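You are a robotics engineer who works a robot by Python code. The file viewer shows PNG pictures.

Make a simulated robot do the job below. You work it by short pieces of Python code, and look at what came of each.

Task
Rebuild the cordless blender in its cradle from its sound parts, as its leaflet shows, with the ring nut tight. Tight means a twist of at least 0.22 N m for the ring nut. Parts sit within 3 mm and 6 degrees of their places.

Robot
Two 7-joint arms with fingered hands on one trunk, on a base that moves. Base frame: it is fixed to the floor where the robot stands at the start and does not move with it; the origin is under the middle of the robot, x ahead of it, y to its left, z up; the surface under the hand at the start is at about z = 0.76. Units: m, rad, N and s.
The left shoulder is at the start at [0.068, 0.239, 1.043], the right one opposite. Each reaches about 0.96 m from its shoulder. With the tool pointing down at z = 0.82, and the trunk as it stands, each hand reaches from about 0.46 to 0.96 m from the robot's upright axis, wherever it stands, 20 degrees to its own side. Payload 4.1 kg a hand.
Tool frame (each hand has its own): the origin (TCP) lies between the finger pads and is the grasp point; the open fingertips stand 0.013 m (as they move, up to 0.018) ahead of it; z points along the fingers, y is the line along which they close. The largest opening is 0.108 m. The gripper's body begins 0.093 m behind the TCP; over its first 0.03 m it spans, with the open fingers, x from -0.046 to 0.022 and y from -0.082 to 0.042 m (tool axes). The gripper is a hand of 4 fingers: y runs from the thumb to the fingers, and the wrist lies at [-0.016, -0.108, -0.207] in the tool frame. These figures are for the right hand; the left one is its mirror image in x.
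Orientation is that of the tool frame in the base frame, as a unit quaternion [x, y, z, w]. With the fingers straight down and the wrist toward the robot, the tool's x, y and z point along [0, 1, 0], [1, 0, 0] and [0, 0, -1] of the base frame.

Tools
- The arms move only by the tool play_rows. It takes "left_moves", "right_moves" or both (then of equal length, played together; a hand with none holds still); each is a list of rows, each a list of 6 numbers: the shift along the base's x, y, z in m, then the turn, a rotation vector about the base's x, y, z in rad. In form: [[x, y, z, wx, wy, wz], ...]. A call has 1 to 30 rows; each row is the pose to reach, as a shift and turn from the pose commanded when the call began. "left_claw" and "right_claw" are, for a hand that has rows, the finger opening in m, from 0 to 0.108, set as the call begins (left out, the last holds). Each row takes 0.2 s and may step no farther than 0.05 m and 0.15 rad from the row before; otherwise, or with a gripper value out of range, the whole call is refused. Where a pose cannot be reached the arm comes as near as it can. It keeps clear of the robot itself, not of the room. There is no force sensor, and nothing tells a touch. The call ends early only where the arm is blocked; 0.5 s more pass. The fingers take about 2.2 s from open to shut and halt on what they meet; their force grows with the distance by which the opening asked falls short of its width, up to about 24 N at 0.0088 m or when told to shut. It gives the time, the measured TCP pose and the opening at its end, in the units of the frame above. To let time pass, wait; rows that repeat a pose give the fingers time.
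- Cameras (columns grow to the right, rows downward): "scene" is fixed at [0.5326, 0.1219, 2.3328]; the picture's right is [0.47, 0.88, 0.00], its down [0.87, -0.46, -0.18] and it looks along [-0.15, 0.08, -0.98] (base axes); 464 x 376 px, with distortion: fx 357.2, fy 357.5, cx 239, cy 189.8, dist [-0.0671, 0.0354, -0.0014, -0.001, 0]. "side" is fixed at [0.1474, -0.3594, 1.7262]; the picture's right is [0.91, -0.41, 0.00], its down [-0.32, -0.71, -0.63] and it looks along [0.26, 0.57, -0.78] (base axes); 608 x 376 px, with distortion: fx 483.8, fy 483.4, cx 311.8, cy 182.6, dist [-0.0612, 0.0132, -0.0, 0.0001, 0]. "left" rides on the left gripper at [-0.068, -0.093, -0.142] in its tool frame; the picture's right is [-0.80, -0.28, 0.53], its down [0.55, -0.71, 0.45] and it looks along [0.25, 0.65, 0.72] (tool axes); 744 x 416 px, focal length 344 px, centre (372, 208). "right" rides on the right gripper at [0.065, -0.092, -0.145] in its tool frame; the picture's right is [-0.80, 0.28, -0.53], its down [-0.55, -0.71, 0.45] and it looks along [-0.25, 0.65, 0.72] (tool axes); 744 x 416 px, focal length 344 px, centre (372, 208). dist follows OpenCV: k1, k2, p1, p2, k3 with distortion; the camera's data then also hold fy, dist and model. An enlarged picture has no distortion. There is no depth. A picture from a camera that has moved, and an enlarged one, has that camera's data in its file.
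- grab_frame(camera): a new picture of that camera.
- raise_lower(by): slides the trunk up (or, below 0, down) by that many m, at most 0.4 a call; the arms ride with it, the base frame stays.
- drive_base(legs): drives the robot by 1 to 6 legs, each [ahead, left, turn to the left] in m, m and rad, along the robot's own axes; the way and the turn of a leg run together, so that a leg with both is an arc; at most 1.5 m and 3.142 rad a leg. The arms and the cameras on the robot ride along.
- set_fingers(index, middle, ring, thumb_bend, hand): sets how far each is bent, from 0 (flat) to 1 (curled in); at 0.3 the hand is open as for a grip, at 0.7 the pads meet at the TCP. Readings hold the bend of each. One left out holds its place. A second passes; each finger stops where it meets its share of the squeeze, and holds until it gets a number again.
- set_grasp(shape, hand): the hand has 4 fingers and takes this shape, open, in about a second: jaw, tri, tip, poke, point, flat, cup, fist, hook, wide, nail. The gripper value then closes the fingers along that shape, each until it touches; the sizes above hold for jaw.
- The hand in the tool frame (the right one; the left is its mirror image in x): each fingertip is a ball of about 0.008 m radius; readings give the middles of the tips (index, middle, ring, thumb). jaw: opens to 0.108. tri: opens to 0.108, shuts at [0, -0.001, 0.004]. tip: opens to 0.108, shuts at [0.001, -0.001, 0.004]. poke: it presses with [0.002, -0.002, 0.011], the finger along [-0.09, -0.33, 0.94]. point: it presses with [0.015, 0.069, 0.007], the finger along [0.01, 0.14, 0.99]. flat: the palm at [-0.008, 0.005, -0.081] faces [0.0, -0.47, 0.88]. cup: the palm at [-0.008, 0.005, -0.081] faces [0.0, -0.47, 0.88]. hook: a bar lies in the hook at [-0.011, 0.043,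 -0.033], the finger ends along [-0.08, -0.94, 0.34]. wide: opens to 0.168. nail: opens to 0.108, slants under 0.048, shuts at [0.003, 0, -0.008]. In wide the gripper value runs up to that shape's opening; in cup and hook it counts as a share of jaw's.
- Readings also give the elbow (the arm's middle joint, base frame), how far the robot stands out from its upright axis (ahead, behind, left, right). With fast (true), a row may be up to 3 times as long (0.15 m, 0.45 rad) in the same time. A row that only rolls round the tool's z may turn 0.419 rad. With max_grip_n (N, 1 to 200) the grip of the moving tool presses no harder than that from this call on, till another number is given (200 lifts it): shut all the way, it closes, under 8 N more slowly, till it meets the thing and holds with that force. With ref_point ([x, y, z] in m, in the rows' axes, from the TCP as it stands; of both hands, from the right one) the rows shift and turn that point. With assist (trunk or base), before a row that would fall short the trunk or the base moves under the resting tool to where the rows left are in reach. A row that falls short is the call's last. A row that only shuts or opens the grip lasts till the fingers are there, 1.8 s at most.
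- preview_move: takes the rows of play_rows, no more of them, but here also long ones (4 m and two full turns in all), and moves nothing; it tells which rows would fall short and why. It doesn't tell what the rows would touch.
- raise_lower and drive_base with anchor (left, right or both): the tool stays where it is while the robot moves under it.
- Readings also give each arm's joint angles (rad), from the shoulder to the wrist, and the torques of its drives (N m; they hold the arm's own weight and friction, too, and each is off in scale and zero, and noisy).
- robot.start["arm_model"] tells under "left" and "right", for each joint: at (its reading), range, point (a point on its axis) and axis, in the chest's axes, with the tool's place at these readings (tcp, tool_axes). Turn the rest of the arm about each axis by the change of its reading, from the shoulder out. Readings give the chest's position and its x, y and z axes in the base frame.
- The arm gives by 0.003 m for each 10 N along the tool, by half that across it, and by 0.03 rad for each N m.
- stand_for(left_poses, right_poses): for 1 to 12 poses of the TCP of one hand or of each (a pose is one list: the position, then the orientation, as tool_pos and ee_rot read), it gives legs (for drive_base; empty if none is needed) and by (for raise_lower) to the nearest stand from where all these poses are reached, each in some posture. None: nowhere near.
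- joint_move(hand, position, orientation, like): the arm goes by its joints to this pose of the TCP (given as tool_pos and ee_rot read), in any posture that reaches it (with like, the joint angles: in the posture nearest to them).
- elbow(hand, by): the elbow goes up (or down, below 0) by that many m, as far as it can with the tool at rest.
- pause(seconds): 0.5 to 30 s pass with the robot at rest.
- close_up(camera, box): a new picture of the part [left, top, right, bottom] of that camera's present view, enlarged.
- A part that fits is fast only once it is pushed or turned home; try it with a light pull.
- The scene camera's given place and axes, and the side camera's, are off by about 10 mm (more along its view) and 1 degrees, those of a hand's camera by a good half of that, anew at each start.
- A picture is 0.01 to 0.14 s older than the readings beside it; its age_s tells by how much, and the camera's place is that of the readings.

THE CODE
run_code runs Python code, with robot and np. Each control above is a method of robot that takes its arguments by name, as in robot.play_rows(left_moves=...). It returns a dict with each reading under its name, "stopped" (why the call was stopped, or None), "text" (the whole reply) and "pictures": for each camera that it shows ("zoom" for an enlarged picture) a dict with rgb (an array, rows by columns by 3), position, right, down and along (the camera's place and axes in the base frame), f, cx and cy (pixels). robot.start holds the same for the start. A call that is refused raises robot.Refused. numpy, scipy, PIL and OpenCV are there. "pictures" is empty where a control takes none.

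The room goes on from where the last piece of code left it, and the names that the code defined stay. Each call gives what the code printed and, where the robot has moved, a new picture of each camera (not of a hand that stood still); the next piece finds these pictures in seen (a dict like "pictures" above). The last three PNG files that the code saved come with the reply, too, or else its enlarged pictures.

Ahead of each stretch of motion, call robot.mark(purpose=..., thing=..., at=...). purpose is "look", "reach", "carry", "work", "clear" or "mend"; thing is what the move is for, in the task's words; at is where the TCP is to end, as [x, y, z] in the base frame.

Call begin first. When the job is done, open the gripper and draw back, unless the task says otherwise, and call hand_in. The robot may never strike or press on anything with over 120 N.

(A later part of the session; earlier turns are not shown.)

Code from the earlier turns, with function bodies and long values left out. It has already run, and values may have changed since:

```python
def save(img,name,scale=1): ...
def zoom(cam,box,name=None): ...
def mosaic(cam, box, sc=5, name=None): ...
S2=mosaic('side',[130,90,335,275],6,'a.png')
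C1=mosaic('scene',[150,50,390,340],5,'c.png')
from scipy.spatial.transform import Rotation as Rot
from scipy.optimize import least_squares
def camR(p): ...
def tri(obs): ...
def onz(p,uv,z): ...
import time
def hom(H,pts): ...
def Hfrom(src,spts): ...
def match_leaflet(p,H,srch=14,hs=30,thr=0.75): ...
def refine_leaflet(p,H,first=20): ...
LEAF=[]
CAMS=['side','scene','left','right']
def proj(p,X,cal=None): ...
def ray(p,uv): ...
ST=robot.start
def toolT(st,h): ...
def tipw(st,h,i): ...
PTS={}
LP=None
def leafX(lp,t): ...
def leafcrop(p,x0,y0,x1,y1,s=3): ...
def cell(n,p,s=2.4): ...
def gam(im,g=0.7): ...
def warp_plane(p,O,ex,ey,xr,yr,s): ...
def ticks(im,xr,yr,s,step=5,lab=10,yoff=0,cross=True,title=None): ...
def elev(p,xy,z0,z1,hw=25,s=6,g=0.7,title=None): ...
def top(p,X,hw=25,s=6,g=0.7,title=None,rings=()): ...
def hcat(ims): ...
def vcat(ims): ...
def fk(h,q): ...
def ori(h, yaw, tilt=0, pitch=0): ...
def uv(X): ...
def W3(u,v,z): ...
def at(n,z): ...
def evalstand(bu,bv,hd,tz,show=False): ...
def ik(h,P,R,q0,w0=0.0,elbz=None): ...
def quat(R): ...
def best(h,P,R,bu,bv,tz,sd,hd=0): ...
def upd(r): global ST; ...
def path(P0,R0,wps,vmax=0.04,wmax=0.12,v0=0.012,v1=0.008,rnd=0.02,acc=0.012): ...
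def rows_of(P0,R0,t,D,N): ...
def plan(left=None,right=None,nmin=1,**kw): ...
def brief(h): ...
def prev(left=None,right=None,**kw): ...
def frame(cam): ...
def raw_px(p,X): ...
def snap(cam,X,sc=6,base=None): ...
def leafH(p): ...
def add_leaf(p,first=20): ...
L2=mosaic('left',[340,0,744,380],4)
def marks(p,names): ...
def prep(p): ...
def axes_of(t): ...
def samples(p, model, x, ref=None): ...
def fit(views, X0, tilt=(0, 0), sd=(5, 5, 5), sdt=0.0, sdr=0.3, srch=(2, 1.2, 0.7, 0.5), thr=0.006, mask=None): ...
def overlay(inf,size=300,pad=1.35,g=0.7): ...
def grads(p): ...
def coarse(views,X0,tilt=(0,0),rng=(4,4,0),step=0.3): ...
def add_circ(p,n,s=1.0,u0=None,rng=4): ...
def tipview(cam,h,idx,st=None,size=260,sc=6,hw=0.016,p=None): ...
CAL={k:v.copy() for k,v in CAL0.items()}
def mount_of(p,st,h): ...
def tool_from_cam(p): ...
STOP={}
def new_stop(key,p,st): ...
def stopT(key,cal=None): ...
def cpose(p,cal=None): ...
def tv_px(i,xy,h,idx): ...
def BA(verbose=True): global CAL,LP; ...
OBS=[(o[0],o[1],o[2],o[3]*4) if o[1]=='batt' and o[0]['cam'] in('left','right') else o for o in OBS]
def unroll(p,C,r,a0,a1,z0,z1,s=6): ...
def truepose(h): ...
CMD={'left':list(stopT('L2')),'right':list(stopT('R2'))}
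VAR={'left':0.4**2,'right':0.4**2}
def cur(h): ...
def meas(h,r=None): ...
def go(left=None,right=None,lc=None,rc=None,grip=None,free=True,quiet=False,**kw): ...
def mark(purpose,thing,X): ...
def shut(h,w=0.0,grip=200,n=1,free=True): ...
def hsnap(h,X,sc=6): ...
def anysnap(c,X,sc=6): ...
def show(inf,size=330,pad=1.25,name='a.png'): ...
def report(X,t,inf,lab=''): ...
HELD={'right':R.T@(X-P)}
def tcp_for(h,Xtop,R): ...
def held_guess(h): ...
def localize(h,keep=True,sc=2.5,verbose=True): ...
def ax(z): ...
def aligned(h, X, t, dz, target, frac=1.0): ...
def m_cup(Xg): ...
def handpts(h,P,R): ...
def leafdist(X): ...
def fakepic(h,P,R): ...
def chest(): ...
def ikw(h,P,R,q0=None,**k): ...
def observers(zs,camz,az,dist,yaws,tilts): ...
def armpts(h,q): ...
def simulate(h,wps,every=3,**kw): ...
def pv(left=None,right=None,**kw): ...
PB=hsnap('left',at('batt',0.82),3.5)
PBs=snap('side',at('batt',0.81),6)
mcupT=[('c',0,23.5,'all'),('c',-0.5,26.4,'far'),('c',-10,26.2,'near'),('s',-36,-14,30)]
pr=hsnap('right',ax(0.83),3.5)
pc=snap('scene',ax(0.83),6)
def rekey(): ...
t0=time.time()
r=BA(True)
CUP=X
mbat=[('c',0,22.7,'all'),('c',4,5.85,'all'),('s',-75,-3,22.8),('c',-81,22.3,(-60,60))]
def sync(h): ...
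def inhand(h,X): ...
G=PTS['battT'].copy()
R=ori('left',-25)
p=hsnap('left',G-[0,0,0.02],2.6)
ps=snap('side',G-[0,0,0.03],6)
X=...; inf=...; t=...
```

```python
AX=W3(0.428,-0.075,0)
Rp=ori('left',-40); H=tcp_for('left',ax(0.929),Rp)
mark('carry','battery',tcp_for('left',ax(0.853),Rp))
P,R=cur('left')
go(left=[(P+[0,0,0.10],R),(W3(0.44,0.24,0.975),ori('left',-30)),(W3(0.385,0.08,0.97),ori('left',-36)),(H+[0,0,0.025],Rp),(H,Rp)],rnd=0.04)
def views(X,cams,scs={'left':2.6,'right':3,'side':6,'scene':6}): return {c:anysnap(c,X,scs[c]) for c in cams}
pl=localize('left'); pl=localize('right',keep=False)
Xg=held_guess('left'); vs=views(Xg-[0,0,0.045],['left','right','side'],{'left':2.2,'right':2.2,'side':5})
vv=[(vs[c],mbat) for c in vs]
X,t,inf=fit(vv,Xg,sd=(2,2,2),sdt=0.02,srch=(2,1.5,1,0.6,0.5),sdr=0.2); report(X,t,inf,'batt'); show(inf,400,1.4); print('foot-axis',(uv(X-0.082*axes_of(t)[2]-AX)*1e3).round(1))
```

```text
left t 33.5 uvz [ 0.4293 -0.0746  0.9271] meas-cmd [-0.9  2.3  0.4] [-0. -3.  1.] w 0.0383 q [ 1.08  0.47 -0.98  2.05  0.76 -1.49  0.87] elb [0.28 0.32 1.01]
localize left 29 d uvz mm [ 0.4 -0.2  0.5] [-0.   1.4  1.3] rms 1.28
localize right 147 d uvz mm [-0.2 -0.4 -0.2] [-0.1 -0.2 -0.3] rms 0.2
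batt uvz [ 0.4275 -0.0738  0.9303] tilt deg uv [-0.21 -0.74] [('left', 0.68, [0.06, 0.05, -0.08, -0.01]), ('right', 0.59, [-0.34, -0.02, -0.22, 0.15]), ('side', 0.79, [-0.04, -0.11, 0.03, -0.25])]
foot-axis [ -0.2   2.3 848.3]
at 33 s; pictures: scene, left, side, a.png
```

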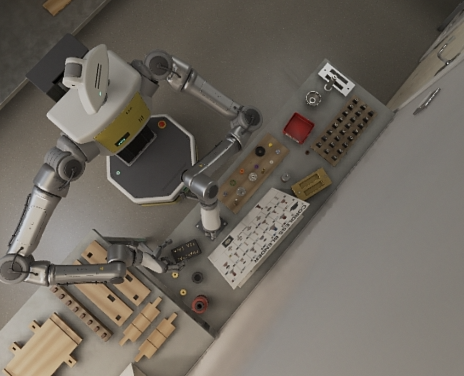

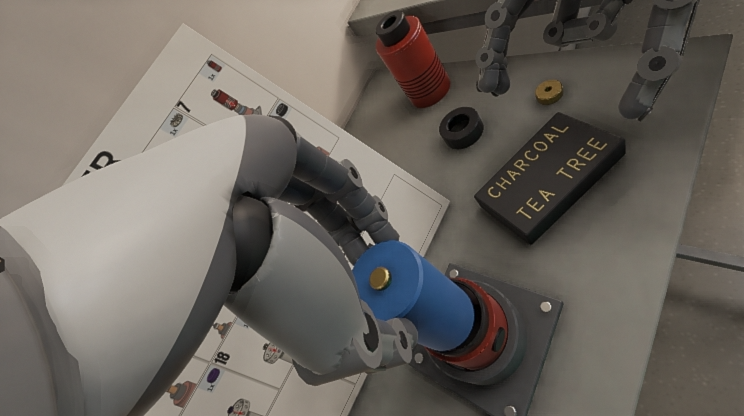

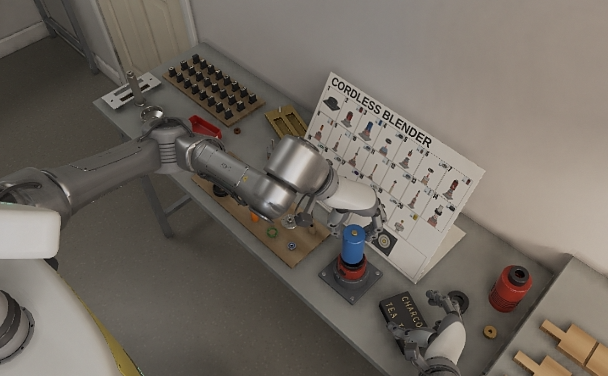

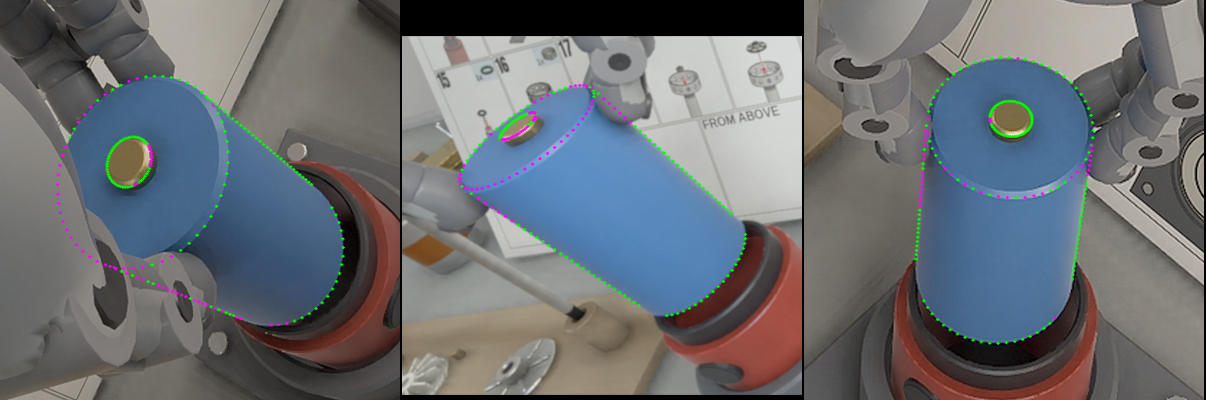

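```python
LEAF.pop()
def localize(h,keep=False,sc=2.5,verbose=True):
    key=(h,ST['t']); p=mosaic(h,[0,0,744,416],sc); p['cam']=h; p['stop']=key
    H,ms=refine_leaflet(p,leafH(p),24)
    if len(ms)<8: print('no leaflet'); return p
    t=np.array([m[0] for m in ms]); u=np.array([m[1] for m in ms]); X=leafX(LP,t); use=np.ones(len(t),bool)
    for it in range(3):
        sg=p['f']*0.0004*np.sqrt(max(1,use.sum()/12))
        def res(d):
            cal=dict(CAL); cal[key]=d; return np.r_[d/np.array([.0008]*3+[.0015]*3),((proj(p,X,cal)-u)[use]/sg).ravel()]
        s=least_squares(res,np.zeros(6),x_scale=1e-3,loss='soft_l1'); STOP[key]['d']=s.x
        e=np.linalg.norm(proj(p,X)-u,axis=1); use=e<max(0.8,2.5*np.median(e))
    if verbose: print('localize',h,use.sum(),'d uvz mm',(uv(s.x[:3])*1e3).round(1),(s.x[3:]*1e3).round(1),'rms',np.sqrt((s.fun[6:]**2).mean()).round(2))
    if keep: LEAF.append((p,[m for m,k in zip(ms,use) if k]))
    return p
def lock(p,model,X,tilt=(0,0),rng=1.5,sdr=0.1):
    X1,t,inf=fit([(p,model)],X,tilt=tilt,sd=(1,1,0.3),srch=(rng,0.8,0.5,0.4),sdr=sdr)
    d=proj(p,X1)[0]-proj(p,X)[0]; q=dict(p); q['cx']=p['cx']+d[0]; q['cy']=p['cy']+d[1]
    print('  lock',p['cam'],(uv(X1-X)*1e3).round(1),round(float(inf[0]['frac']),2),end=';'); return q,inf[0]
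pl=localize('left')
mrim=[('c',0,23.55,(-100,100)),('c',-10,26.1,'near'),('c',-11.5,30.0,(-60,60))]
lk={c:lock(vs[c],mrim,CUP) for c in vs}; print()
X,t,inf=fit([(lk[c][0],mbat) for c in vs],X,tilt=t,sd=(2,2,2),sdt=0.02,srch=(1,0.6,0.5),sdr=0.2); report(X,t,inf,'batt'); print('foot-axis',(uv(X-0.082*axes_of(t)[2]-AX)*1e3).round(1))
show([lk[c][1] for c in vs],300)
```

```text
localize left 27 d uvz mm [0.4 0.2 0.2] [-1.5 -0.  -0.5] rms 0.26
  lock left [-0.1 -0.   0. ] 0.66;  lock right [0.3 0.8 0.2] 0.58;  lock side [ 0.3 -0.   0. ] 0.78;
batt uvz [ 0.4277 -0.0735  0.9296] tilt deg uv [-0.38 -0.75] [('left', 0.6, [0.03, 0.09, -0.02, 0.12]), ('right', 0.61, [-0.11, 0.12, -0.15, 0.46]), ('side', 0.76, [-0.07, -0.11, 0.04, 0.03])]
foot-axis [  0.3   2.6 847.6]
at 33 s; pictures: a.png
```

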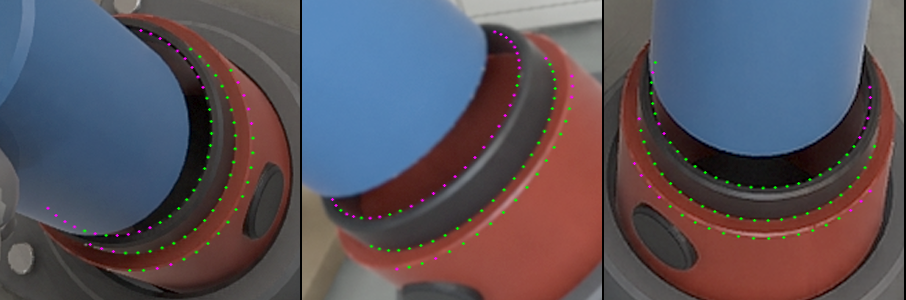

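```python
Pn,Rn=aligned('left',X,t,-0.082,ax(0.8435),0.9)
go(left=[(Pn,Rn),(Pn-[0,0,0.008],Rn)],vmax=0.004,v0=0.003,v1=0.004,rnd=0.002,free=False)
go(left=[(Pn-[0,0,0.0705],Rn)],vmax=0.016,v0=0.006,v1=0.003,free=False)
Xg=ax(0.855); vs=views(Xg-[0,0,0.01],['left','right','side'],{'left':2.6,'right':3.5,'side':6})
mb2=[('c',0,22.7,'all'),('c',4,5.85,'all')]
X,t,inf=fit([(vs[c],mb2) for c in ['side','right']],Xg,sd=(1,1,3),srch=(2,1.5,1,0.6,0.5),sdr=0.2); report(X,t,inf,'batt'); show(inf,400,1.8)
```

```text
left t 34.8 uvz [ 0.4295 -0.0763  0.915 ] meas-cmd [-0.  -1.2  0.3] [6. 3. 0.] w 0.0383 q [ 1.06  0.46 -1.    2.04  0.74 -1.47  0.86] elb [0.28 0.32 1.  ]
left t 36.3 uvz [ 0.4295 -0.0763  0.8525] meas-cmd [-0.3 -0.   0.9] [8. 1. 1.] w 0.0381 q [ 0.97  0.44 -1.07  1.98  0.63 -1.38  0.84] elb [0.26 0.32 0.97]
batt uvz [ 0.428  -0.0752  0.8555] tilt deg uv [-0. -0.] [('side', 0.79, [0.13, -0.07]), ('right', 0.59, [0.76, 0.19])]
at 36 s; pictures: scene, left, side, a.png
```

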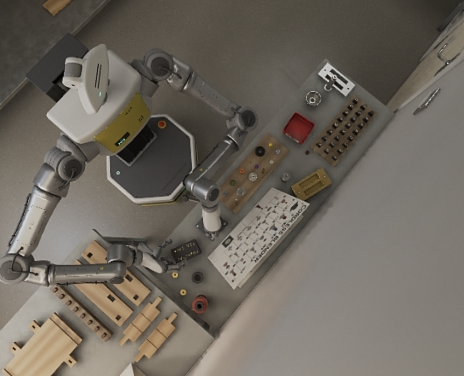

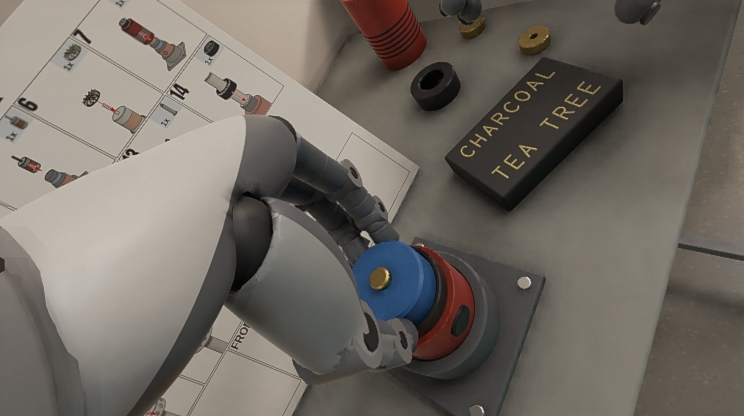

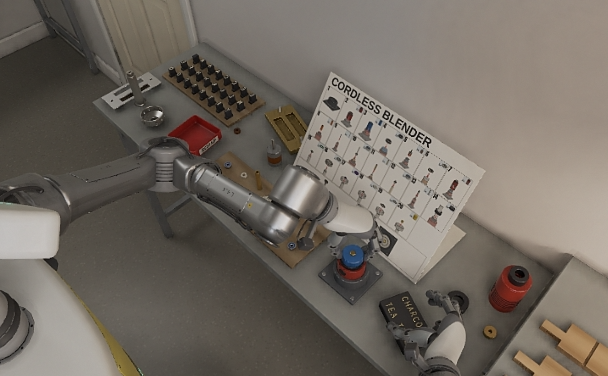

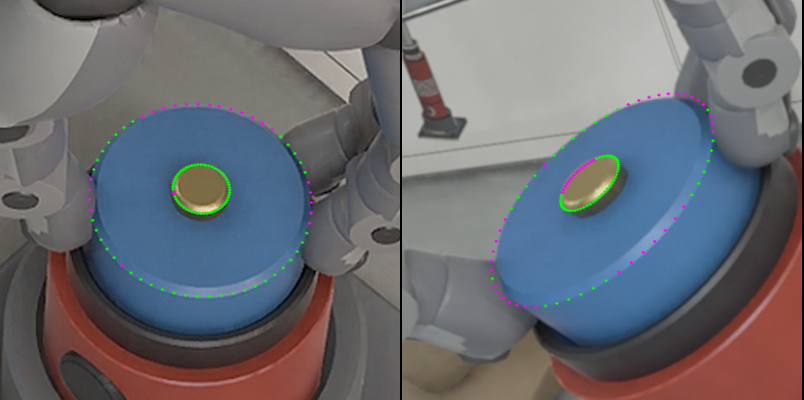

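```python
def release(h,w,free=False):
    a={h+'_moves':[[0,0,0,0,0,0]],h+'_claw':w}; return go(**{h:[tuple(cur(h))],h[0]+'c':w},free=free)
mark('clear','battery',ax(0.90))
release('left',0.062)
PTS['seat']=tri([(S2,(553,583)),(C1,(556,517))])[0]; print(uv(PTS['seat']))
P,R=cur('left'); Rg=ori('left',-25)
mark('reach','motor seat',at('seat',0.781))
go(left=[(P+[0,0,0.06],R),(W3(0.365,0.05,0.945),ori('left',-35)),(W3(0.37,0.24,0.90),Rg),(at('seat',0.86),Rg),(at('seat',0.825),Rg)],rnd=0.04)
pl=localize('left',keep=True)
p=hsnap('left',at('seat',0.775),3.5)
vs=views(ax(0.85),['right','side'],{'right':4,'side':6}); vs['scene']=snap('scene',ax(0.85),6)
X,t,inf=fit([(vs[c],mb2) for c in vs],ax(0.853),sd=(1,1,3),srch=(2,1.5,1,0.6,0.5),sdr=0.2); report(X,t,inf,'batt'); BAT=X
save(hcat([gam(p['rgb'],0.45)]+[overlay(i,300,1.6) for i in inf[:2]]),'a.png')
```

```text
left t 37.8 uvz [ 0.4295 -0.0763  0.8525] meas-cmd [-0.5 -1.2 -0. ] [7. 3. 0.] w 0.0611 q [ 0.96  0.44 -1.07  1.98  0.63 -1.38  0.84] elb [0.26 0.32 0.97]
[0.3814 0.3167 0.7806]
left t 42.2 uvz [0.3829 0.315  0.8244] meas-cmd [ 1.6 -1.8 -0.6] [3. 2. 4.] w 0.0612 q [ 0.31  1.25 -0.58  2.28  0.82 -1.01  0.61] elb [0.02 0.59 1.02]
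localize left 14 d uvz mm [-0.1  0.7 -0.2] [ 0.4  0.5 -0.1] rms 0.31
batt uvz [ 0.4281 -0.0748  0.8547] tilt deg uv [-0. -0.] [('right', 0.65, [0.38, 0.11]), ('side', 0.81, [0.11, -0.13]), ('scene', 0.88, [0.12, -0.55])]
at 42 s; pictures: scene, left, side, a.png
```

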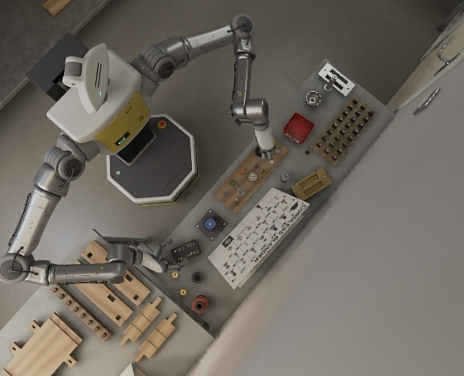

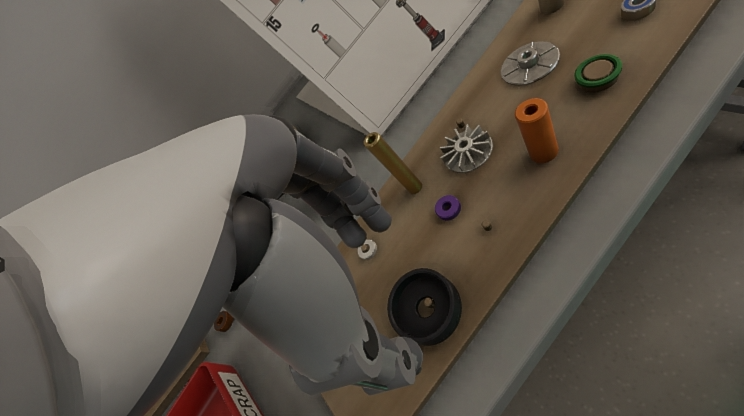

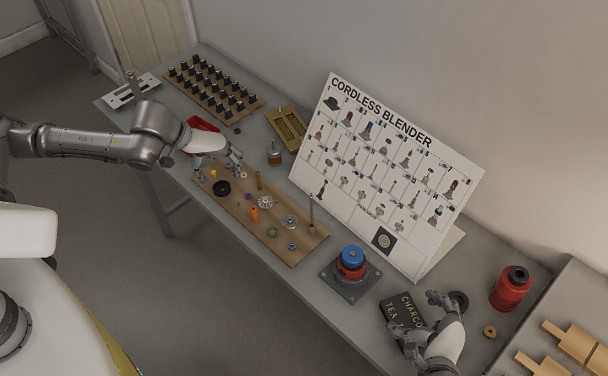

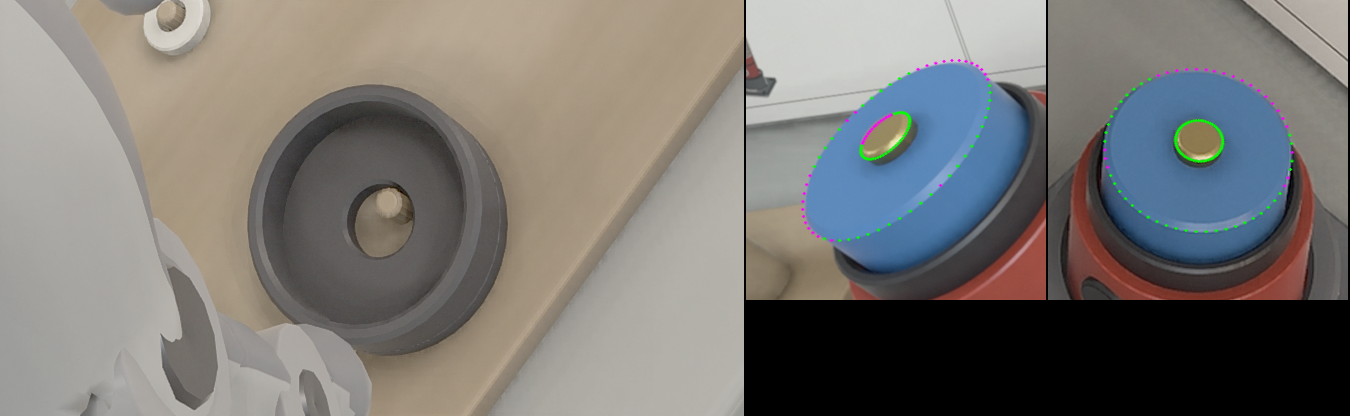

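```python
mseat=[('c',0,19.6,'all'),('c',-1.2,22.7,'all'),('c',-10,6.8,'all'),('c',-14.5,22.4,(-60,60))]
ps=snap('side',at('seat',0.775),6); pc=snap('scene',at('seat',0.775),6); PS=p
vv=[(p,mseat),(ps,mseat),(L2,mseat)]
X0=coarse(vv,PTS['seat'],rng=(3,3,2),step=0.4)
X,t,inf=fit(vv,X0,sd=(2,2,2),srch=(1.2,0.8,0.5,0.4),sdr=0.3,thr=0.003); report(X,t,inf,'seat'); save(hcat([overlay(i,400,1.2,0.45) for i in inf]),'a.png'); PTS['seat']=X
```

```text
seat uvz [0.3808 0.3178 0.7823] tilt deg uv [ 0. -0.] [('left', 0.76, [-0.34, 0.09, -0.24, 0.1]), ('side', 0.85, [0.71, 0.1, -0.28, -0.24]), ('left', 0.84, [0.75, 0.07, -0.22, -0.05])]
at 42 s; pictures: a.png
```

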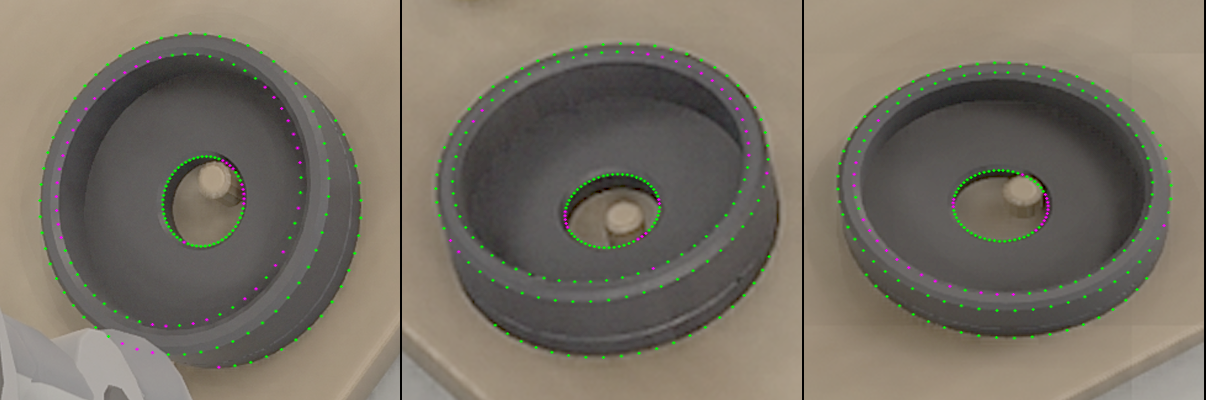

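```python
sync('left'); R=ori('left',-25)
G=at('seat',0.7815)+R@np.array([0,0.001,0])
go(left=[(G+[0,0,0.02],R),(G,R)],lc=0.058,vmax=0.015,v1=0.004,rnd=0.01)
shut('left',0.0,grip=10)
print(ST['left_fingertips'])
mseat=[('c',0,20.35,'all'),('c',-1.2,22.8,'all'),('c',-10,6.55,'all'),('c',-14.5,22.4,(-60,60))]
vs=views(PTS['seat']-[0,0,0.005],['left','side'],{'left':3,'side':6}); vv=[(vs[c],mseat) for c in vs]
X,t,inf=fit(vv,coarse(vv,PTS['seat'],rng=(3,3,1),step=0.4),sd=(2,2,1),sdt=0.02,srch=(1.0,0.7,0.5,0.4),sdr=0.1,thr=0.003); report(X,t,inf,'seat'); save(hcat([overlay(i,400,1.6,0.5) for i in inf]),'a.png')
HELD['left']=inhand('left',X); print(HELD)
```

```text
left t 43.3 uvz [0.3817 0.3167 0.7816] meas-cmd [-0.1 -1.8  0.2] [-3. -3.  3.] w 0.0575 q [ 0.25  1.18 -0.62  2.23  0.73 -0.96  0.58] elb [0.01 0.58 0.99]
left t 44.6 uvz [0.3816 0.3165 0.7818] meas-cmd [-0.4 -0.8  0.9] [-0. -2.  2.] w 0.0398 q [ 0.25  1.18 -0.62  2.23  0.73 -0.96  0.58] elb [0.01 0.58 0.99]
[[-0.009, 0.0259, 0.0052], [0.0087, 0.0272, 0.0037], [0.0264, -0.0071, -0.0596], [0.0018, -0.0309, 0.0033]]
seat uvz [0.3815 0.3183 0.7818] tilt deg uv [-0.22 -0.33] [('left', 0.69, [-0.03, -0.17, 0.09, -0.17]), ('side', 0.7, [0.24, -0.05, -0.09, -0.02])]
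{'right': array([-0.0006,  0.0014, -0.0134]), 'left': array([ 0.0016, -0.0009,  0.    ])}
at 45 s; pictures: scene, left, side, a.png
```

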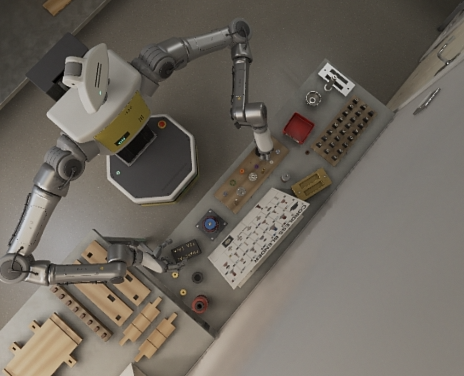

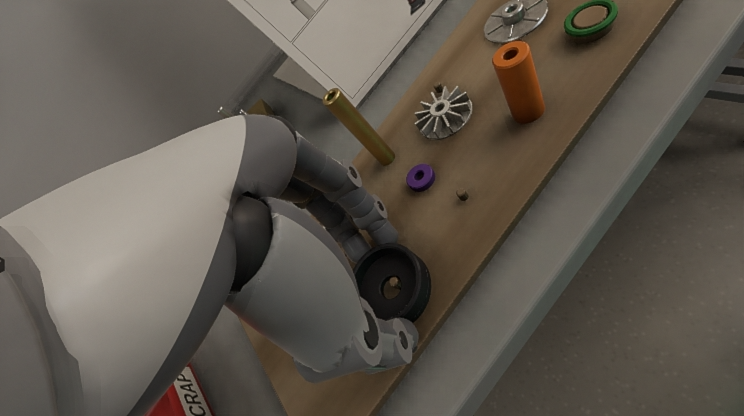

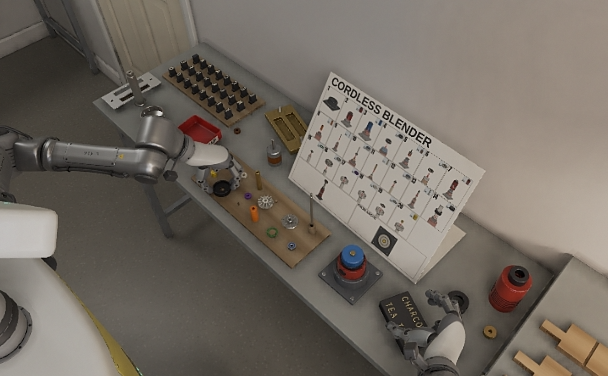

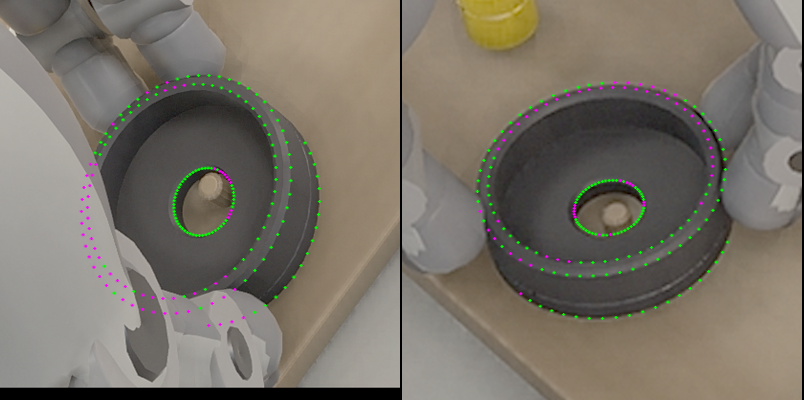

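```python
def mshift(m,dz): return [((q[0],q[1]+dz)+tuple(q[2:])) if q[0]=='c' else ((q[0],q[1]+dz,q[2]+dz)+tuple(q[3:])) for q in m]
def measure(h,model,dzfoot,tmodel,TX,cams=('left','right','side'),scs={'left':3,'right':4,'side':6,'scene':6},Xg=None,tg=(0,0),sdt=0.03,g=0.6,rng=(2.4,2.4,1.2),ttilt=(0,0),size=330,loc=True,thr=0.004,pad=1.25):
    if loc:
        for c in cams:
            if c in('left','right'): localize(c,verbose=False)
    if Xg is None: P,R=stopT((h,ST['t'])); Xg=P+R@HELD[h]
    C=(Xg+[0,0,dzfoot/2]+TX)/2; vs=views(C,cams,scs); get=lambda m,c: m[c] if isinstance(m,dict) else m
    lk={c:(lock(vs[c],get(tmodel,c),TX,ttilt) if tmodel is not None and get(tmodel,c) else (vs[c],None)) for c in cams}; print()
    vv=[(lk[c][0],get(model,c)) for c in cams]
    X,t,inf=fit(vv,coarse(vv,Xg,tg,rng=rng,step=0.4),tilt=tg,sd=(2,2,2),sdt=sdt,srch=(1.2,0.8,0.5,0.4),sdr=0.12,thr=thr); report(X,t,inf,'held')
    e=uv(X+dzfoot*axes_of(t)[2]-TX)*1e3; print('foot - target mm',e.round(2),' vs guess',(uv(X-Xg)*1e3).round(1))
    for c,i in zip(cams,inf):
        if lk[c][1] is not None: i['u']=np.vstack([i['u'],lk[c][1]['u']]); i['inl']=np.r_[i['inl'],lk[c][1]['inl']]
    save(hcat([overlay(i,size,pad,g) for i in inf]),'a.png'); global LASTV; LASTV=vs
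    return X,t
Rp=ori('left',-40); H=tcp_for('left',ax(0.880),Rp)
mark('carry','motor seat',tcp_for('left',ax(0.8715),Rp))
P,R=cur('left')
go(left=[(P+[0,0,0.07],R),(W3(0.37,0.22,0.91),ori('left',-30)),(W3(0.365,0.05,0.935),ori('left',-36)),(H+[0,0,0.03],Rp),(H,Rp)],rnd=0.04)
mbT=[('c',0,22.8,(-70,70)),('s',-11,-2,22.8),('c',-14.2,23.55,(-70,70))]
mseatH={'left':mseat,'side':mseat,'right':[('c',0,20.35,'all'),('c',-1.2,22.8,'all'),('c',-14.5,22.4,(-70,70)),('s',-12,-2,22.8)]}
X,t=measure('left',mseatH,-0.0155,mbT,BAT)
```

```text
left t 49.1 uvz [ 0.4268 -0.0772  0.8811] meas-cmd [-0.9 -0.5  1.1] [ 0.  0. -1.] w 0.0386 q [ 1.    0.45 -1.04  2.02  0.67 -1.43  0.85] elb [0.27 0.32 0.98]
  lock left [-0.7 -0.  -0.1] 0.67;  lock right [-0.9 -0.4  0. ] 0.72;  lock side [-0.   0.1  0. ] 0.93;
held uvz [ 0.4272 -0.0753  0.8806] tilt deg uv [-0.71 -1.48] [('left', 0.63, [-0.12, -0.19, 0.17, -0.16]), ('right', 0.69, [0.32, -0.12, -0.38, -0.1]), ('side', 0.79, [0.03, -0.11, -0.07, 0.06])]
foot - target mm [-0.68 -0.11 10.43]  vs guess [ 0.7 -0.4  0.6]
at 49 s; pictures: scene, left, side, a.png
```

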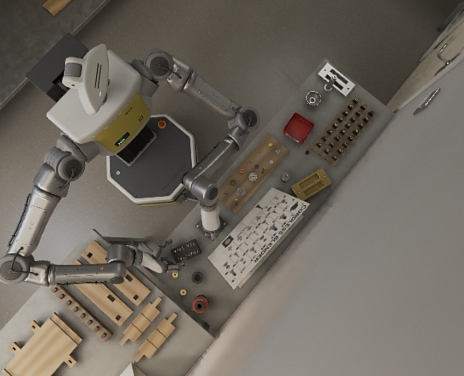

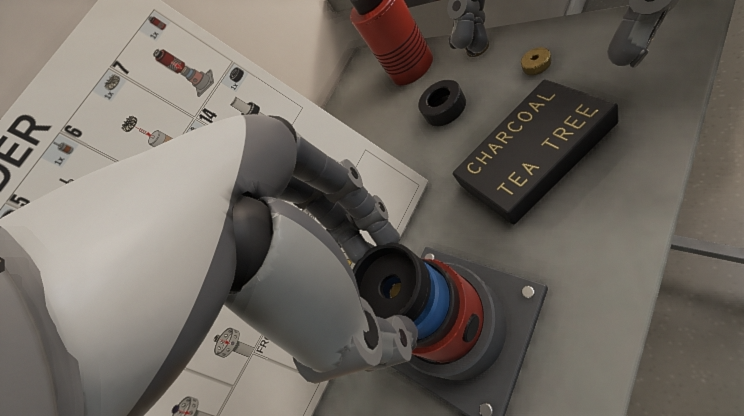

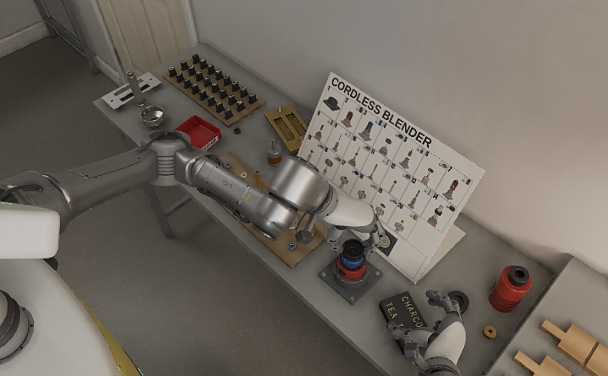

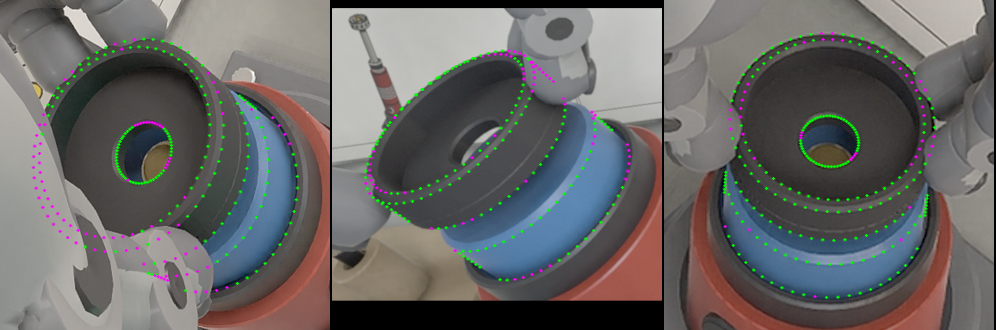

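```python
def insert(h,X,t,dz,axis,z_entry,z_end,frac=0.9,v=0.005):
    Pn,Rn=aligned(h,X,t,dz,np.array([axis[0],axis[1],z_entry]),frac)
    go(**{h:[(Pn,Rn),(Pn+[0,0,z_end-z_entry],Rn)]},vmax=v,v0=0.002,v1=0.002,rnd=0.001,acc=0.003,free=False)
def check(model,Xg,cams=('right','side'),scs={'left':3,'right':4,'side':6,'scene':6},sdt=0.02,rng=(1.2,1.2,3),g=0.6,size=300,pad=1.6,name='b.png',thr=0.004,lab='placed',sdr=0.12,dz=0):
    vs=views(Xg+[0,0,dz],cams,scs); get=lambda m,c: m[c] if isinstance(m,dict) else m; vv=[(vs[c],get(model,c)) for c in cams]
    X,t,inf=fit(vv,coarse(vv,Xg,rng=rng,step=0.4),sd=(2,2,2),sdt=sdt,srch=(1.2,0.8,0.5,0.4),sdr=sdr,thr=thr); report(X,t,inf,lab)
    if name: save(hcat([overlay(i,size,pad,g) for i in inf]),name)
    return X,t
insert('left',X,t,-0.0155,BAT,0.862,0.855)
X,t=check(mseatH,BAT+[0,0,0.0167],name=None)
```

```text
left t 50.2 uvz [ 0.4276 -0.0767  0.871 ] meas-cmd [0.5 0.9 1.5] [ 1. -0.  1.] w 0.0385 q [ 0.98  0.46 -1.04  2.01  0.66 -1.39  0.84] elb [0.27 0.32 0.97]
placed uvz [ 0.4289 -0.0743  0.8718] tilt deg uv [0.62 0.26] [('right', 0.48, [0.33, -0.04, 0.31, -0.05]), ('side', 0.8, [-0.02, -0.12, -0.01, -0.01])]
at 50 s; pictures: scene, left, side, 478_zoom.png, 480_zoom.png
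```

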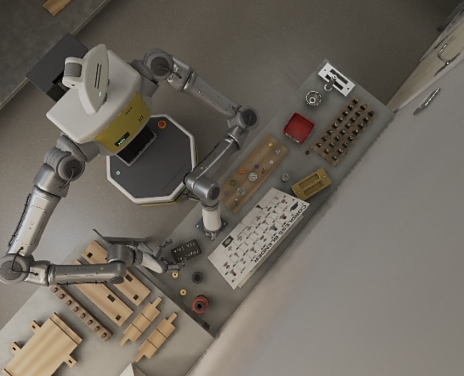

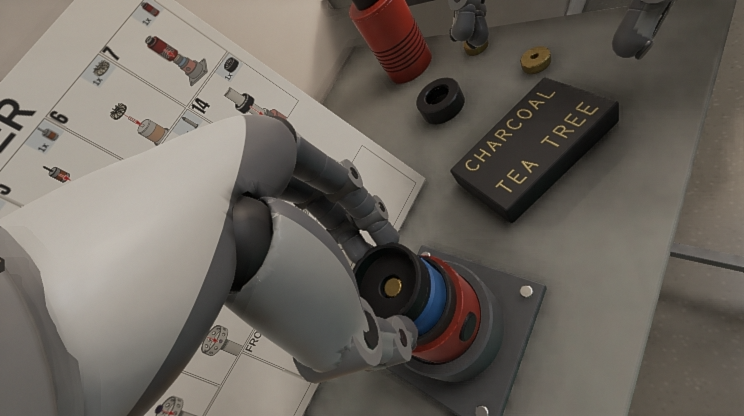

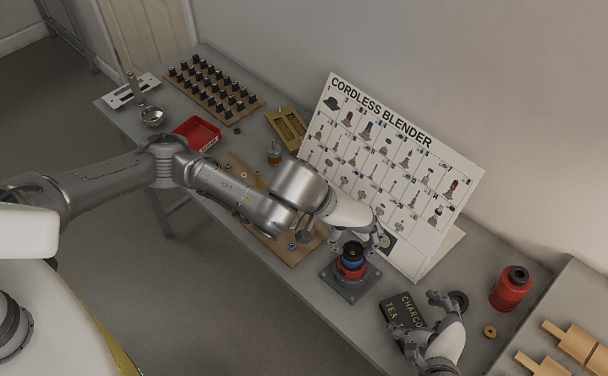

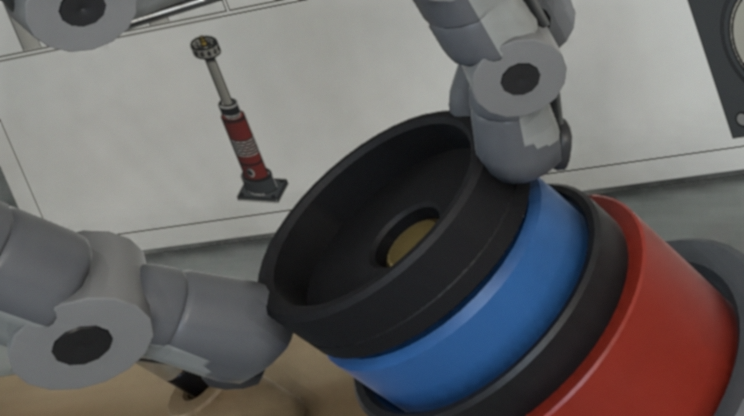

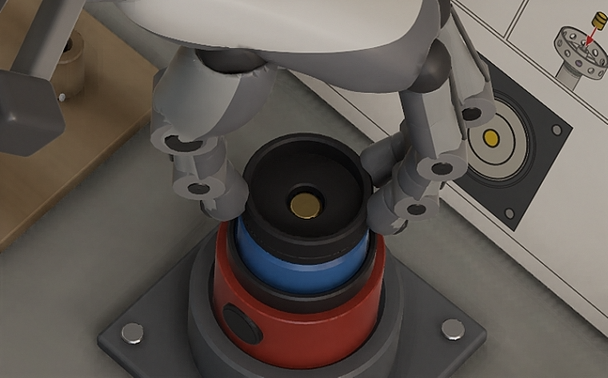

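```python
mark('clear','motor seat',ax(0.92))
release('left',0.058)
P,R=cur('left'); Rg=ori('left',-18)
mark('reach','motor',at('motor',0.803))
go(left=[(P+[0,0,0.075],R),(W3(0.43,0.07,0.965),ori('left',-32)),(W3(0.52,0.28,0.93),Rg),(at('motor',0.89),Rg),(at('motor',0.862),Rg)],rnd=0.04,lc=0.052)
pl=localize('left',keep=True); pl=localize('right')
SEAT,tS=check(mseatH,BAT+[0,0,0.0167],cams=('right','side','scene'),name='b.png') if mseatH.update(scene=mseat[:3]) is None else None
mmot=[('c',0,18.9,'all'),('s',-47,-3,19),('s',5,32,3),('c',-17,19,(-70,70)),('c',-40,19,(-70,70)),('c',-50,18.7,(-60,60))]
p=hsnap('left',at('motor',0.80),2.6); ps=snap('side',at('motor',0.80),6)
vv=[(p,mmot),(ps,mmot),(L2,mmot)]
X,t,inf=fit(vv,coarse(vv,at('motor',0.8098),rng=(3,3,2),step=0.4),sd=(2,2,2),srch=(1.5,1,0.6,0.4),sdr=0.3); report(X,t,inf,'motor'); show(inf,380); PTS['motorT']=X
```

```text
left t 51.9 uvz [ 0.4276 -0.0767  0.871 ] meas-cmd [0.7 0.9 1.4] [ 1. -0.  1.] w 0.0581 q [ 0.98  0.46 -1.04  2.01  0.66 -1.39  0.84] elb [0.27 0.32 0.97]
left t 55.7 uvz [0.5446 0.2973 0.8617] meas-cmd [ 1.3  1.3 -0.3] [-3.  4. -2.] w 0.0518 q [ 0.72  0.99 -0.67  1.84  0.91 -1.16  0.53] elb [0.15 0.52 1.01]
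localize left 35 d uvz mm [ 0.2  0.7 -0.9] [-0.5  0.1  1.7] rms 0.25
localize right 225 d uvz mm [-0.5  0.2 -0.3] [-0.5  0.  -0.4] rms 0.14
placed uvz [ 0.4288 -0.0741  0.87  ] tilt deg uv [-0.45 -0.04] [('right', 0.71, [0.37, 0.12, -0.41, 0.23]), ('side', 0.85, [-0.05, -0.08, -0.05, -0.07]), ('scene', 0.59, [-0.2, -0.1, -0.18])]
motor uvz [0.5433 0.2964 0.8106] tilt deg uv [-0. -0.] [('left', 0.72, [0.13, 0.02, 0.01, -0.58, -0.85, 0.18]), ('side', 0.61, [0.22, -0.3, -0.09, -1.09, -1.24, 0.23]), ('left', 0.67, [0.08, 0.09, -0.04, -1.03, -1.03, -0.08])]
at 56 s; pictures: scene, left, side, b.png, a.png
```

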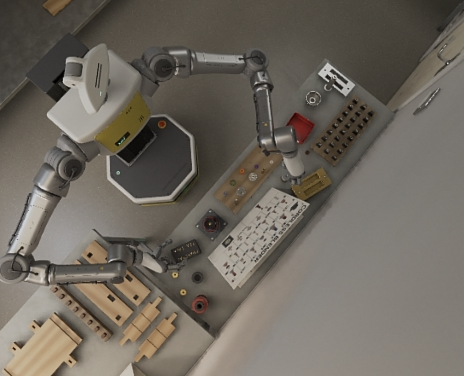

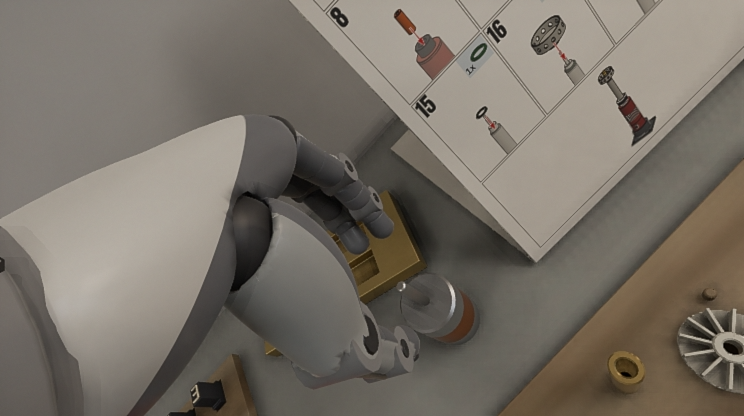

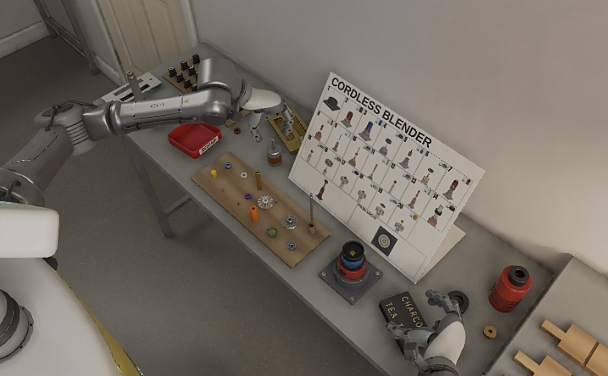

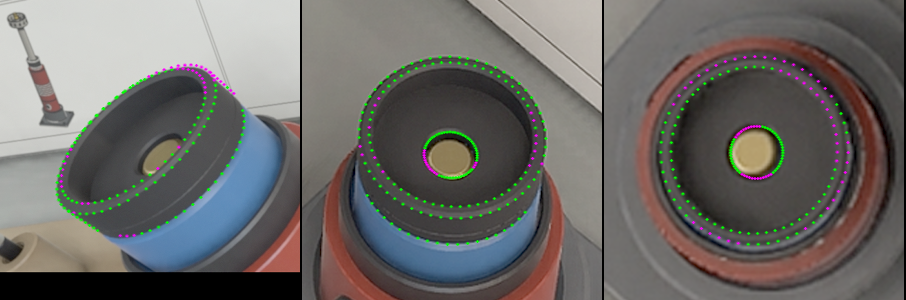

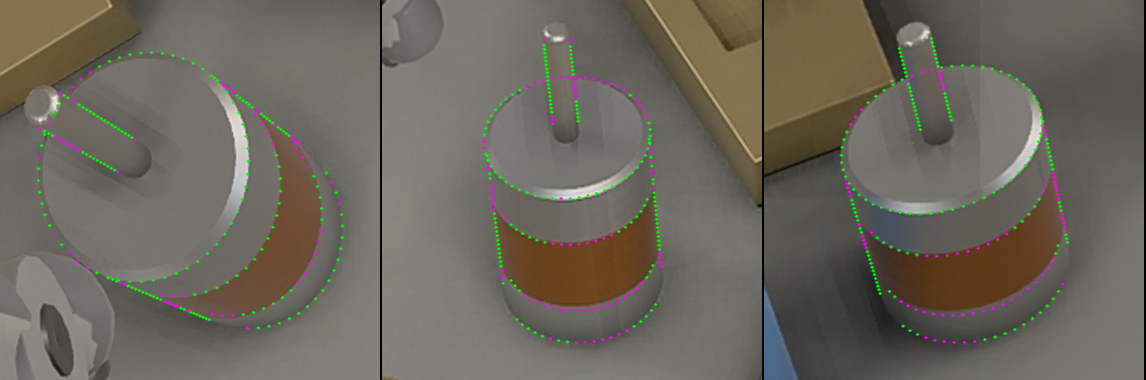

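```python
mmot=[('c',0,19.0,'all'),('s',-47,-3,19),('s',5,32,3),('c',-15.6,19,(-70,70)),('c',-38.4,19,(-70,70)),('c',-50,18.9,(-60,60))]
def grab(h,G,R,w,grip,model,X0,dz=-0.01,sc=2.6,cams=None,g=0.6,rng=(3,3,0.8),vmax=0.018):
    sync(h); P,_=cur(h)
    go(**{h:[(G+[0,0,min(0.02,0.5*(P[2]-G[2]))],R),(G,R)],h[0]+'c':w},vmax=vmax,v1=0.004,rnd=0.008)
    shut(h,0.0,grip=grip); print(ST[h+'_fingertips'])
    X,t=check(model,X0,cams=cams or (h,'side'),scs={h:sc,'side':6,'scene':6,('right' if h=='left' else 'left'):6},rng=rng,name='b.png',lab='gripped',dz=dz,g=g,pad=1.4)
    HELD[h]=inhand(h,X); print('in hand',HELD[h]); return X,t
R=ori('left',-18); G=PTS['motorT'].copy(); G[2]=0.803; G+=R@np.array([0,0.0005,0])
X,t=grab('left',G,R,0.052,15,mmot,PTS['motorT'])
if 0.028<ST['left_width']<0.04 and np.linalg.norm(t)<0.03:
    Rp=ori('left',-40); H=tcp_for('left',ax(0.9285),Rp)
    mark('carry','motor',tcp_for('left',ax(0.912),Rp))
    P,R=cur('left')
    go(left=[(P+[0,0,0.09],R),(W3(0.45,0.23,0.945),ori('left',-26)),(W3(0.385,0.08,0.96),ori('left',-35)),(H+[0,0,0.025],Rp),(H,Rp)],rnd=0.04)
    mseatT=[('c',0,20.35,(-80,80)),('c',-1.2,22.8,(-90,90)),('s',-12,-2,22.8)]
    X,t=measure('left',mmot,-0.0515,mseatT,SEAT,scs={'left':2.6,'right':2.4,'side':5})
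```

```text
left t 57.0 uvz [0.5436 0.2955 0.8025] meas-cmd [-0.6 -1.7 -1.1] [ 4.  2. -1.] w 0.0518 q [ 0.65  0.93 -0.71  1.79  0.81 -1.08  0.52] elb [0.15 0.51 0.98]
left t 59.5 uvz [0.5434 0.2952 0.8024] meas-cmd [-0.7 -1.1 -0.4] [ 4.  0. -1.] w 0.0299 q [ 0.64  0.93 -0.71  1.79  0.81 -1.08  0.52] elb [0.14 0.51 0.98]
[[-0.0095, 0.0207, 0.0042], [0.0101, 0.022, 0.0039], [0.0269, -0.0064, -0.0703], [0.0021, -0.0246, 0.0032]]
gripped uvz [0.5429 0.2968 0.8106] tilt deg uv [-0.04 -0.35] [('left', 0.47, [-0.16, 0.04, -0.0, -0.23, -0.08, 0.02]), ('side', 0.61, [0.12, -0.25, 0.03, 0.02, -0.32, 0.26])]
in hand [ 0.0014 -0.001  -0.0081]
left t 64.1 uvz [ 0.4257 -0.0775  0.9195] meas-cmd [-2.2 -0.9 -0.9] [-0. -3. -3.] w 0.0298 q [ 1.07  0.46 -1.    2.05  0.74 -1.48  0.87] elb [0.28 0.32 1.  ]
  lock left [-0.3 -0.1  0.1] 0.67;  lock right [-0.3  0.2 -0.2] 0.79;  lock side [-0.1 -0.1 -0. ] 0.93;
held uvz [ 0.4263 -0.0758  0.9276] tilt deg uv [0.49 0.12] [('left', 0.63, [-0.0, 0.13, -0.03, -0.2, -0.4, 0.05]), ('right', 0.57, [0.19, -0.0, -0.11, -0.33, 0.01, -0.1]), ('side', 0.74, [0.0, -0.01, -0.07, -0.24, -0.38, -0.02])]
foot - target mm [-2.9  -1.79  6.06]  vs guess [ 0.6 -0.1 -0.4]
at 64 s; pictures: scene, left, side, b.png, a.png
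```

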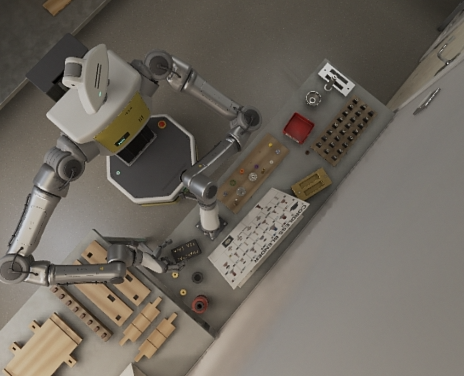

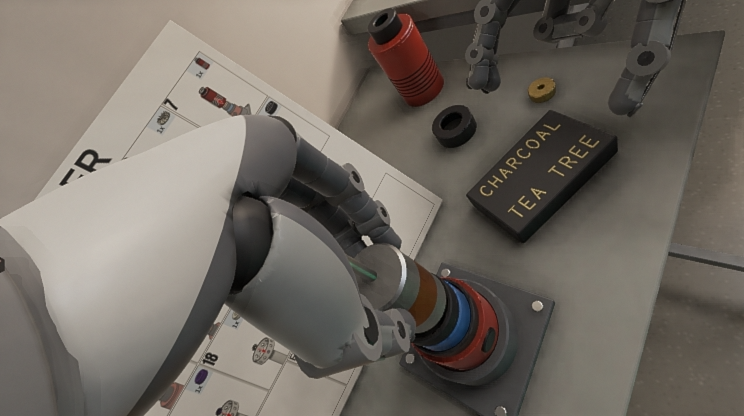

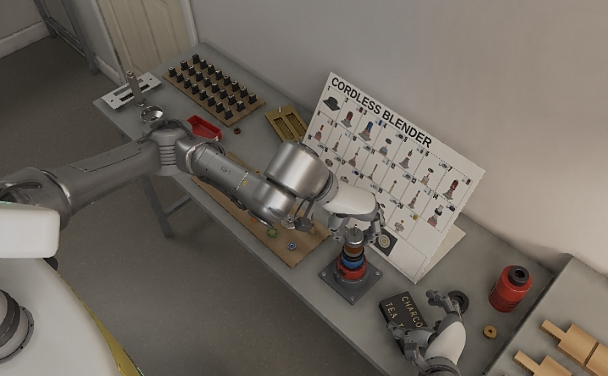

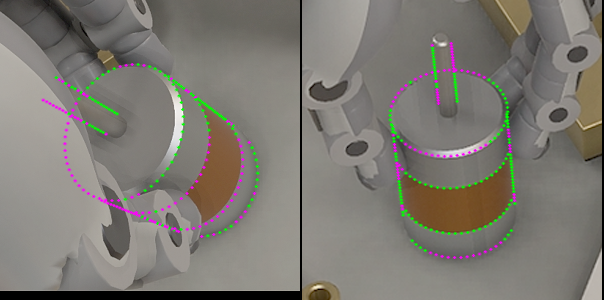

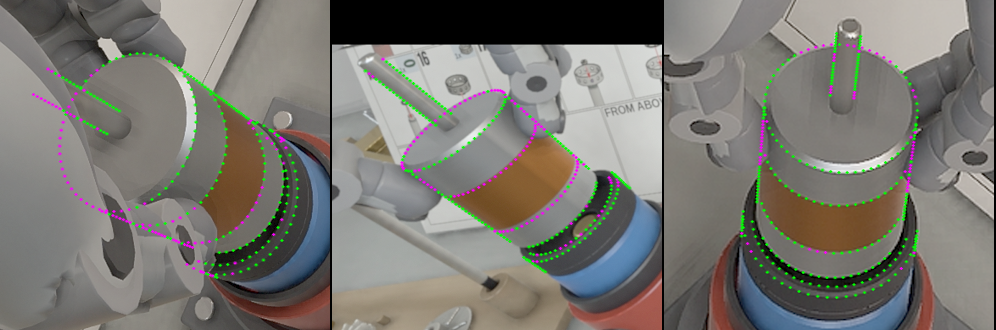

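```python
insert('left',X,t,-0.0515,SEAT,0.872,0.859)
mmotP=[('c',0,19.0,'all'),('s',-38,-3,19),('s',5,32,3),('c',-15.8,19,(-70,70)),('c',-38.7,19,(-70,70))]
X,t=check(mmotP,SEAT+[0,0,0.042],scs={'right':2.4,'side':5},size=380,pad=1.4,name='a.png')
```

```text
left t 65.6 uvz [ 0.4283 -0.0758  0.9024] meas-cmd [1.7 0.7 2.5] [-0. -4.  1.] w 0.0298 q [ 1.04  0.46 -1.02  2.04  0.7  -1.45  0.86] elb [0.28 0.32 0.99]
placed uvz [ 0.4307 -0.073   0.9129] tilt deg uv [-0.53  0.05] [('right', 0.42, [0.28, -0.18, 0.53, -0.02, 0.11]), ('side', 0.64, [0.42, 0.04, -0.06, 0.31, 0.24])]
at 66 s; pictures: scene, left, side, a.png
```

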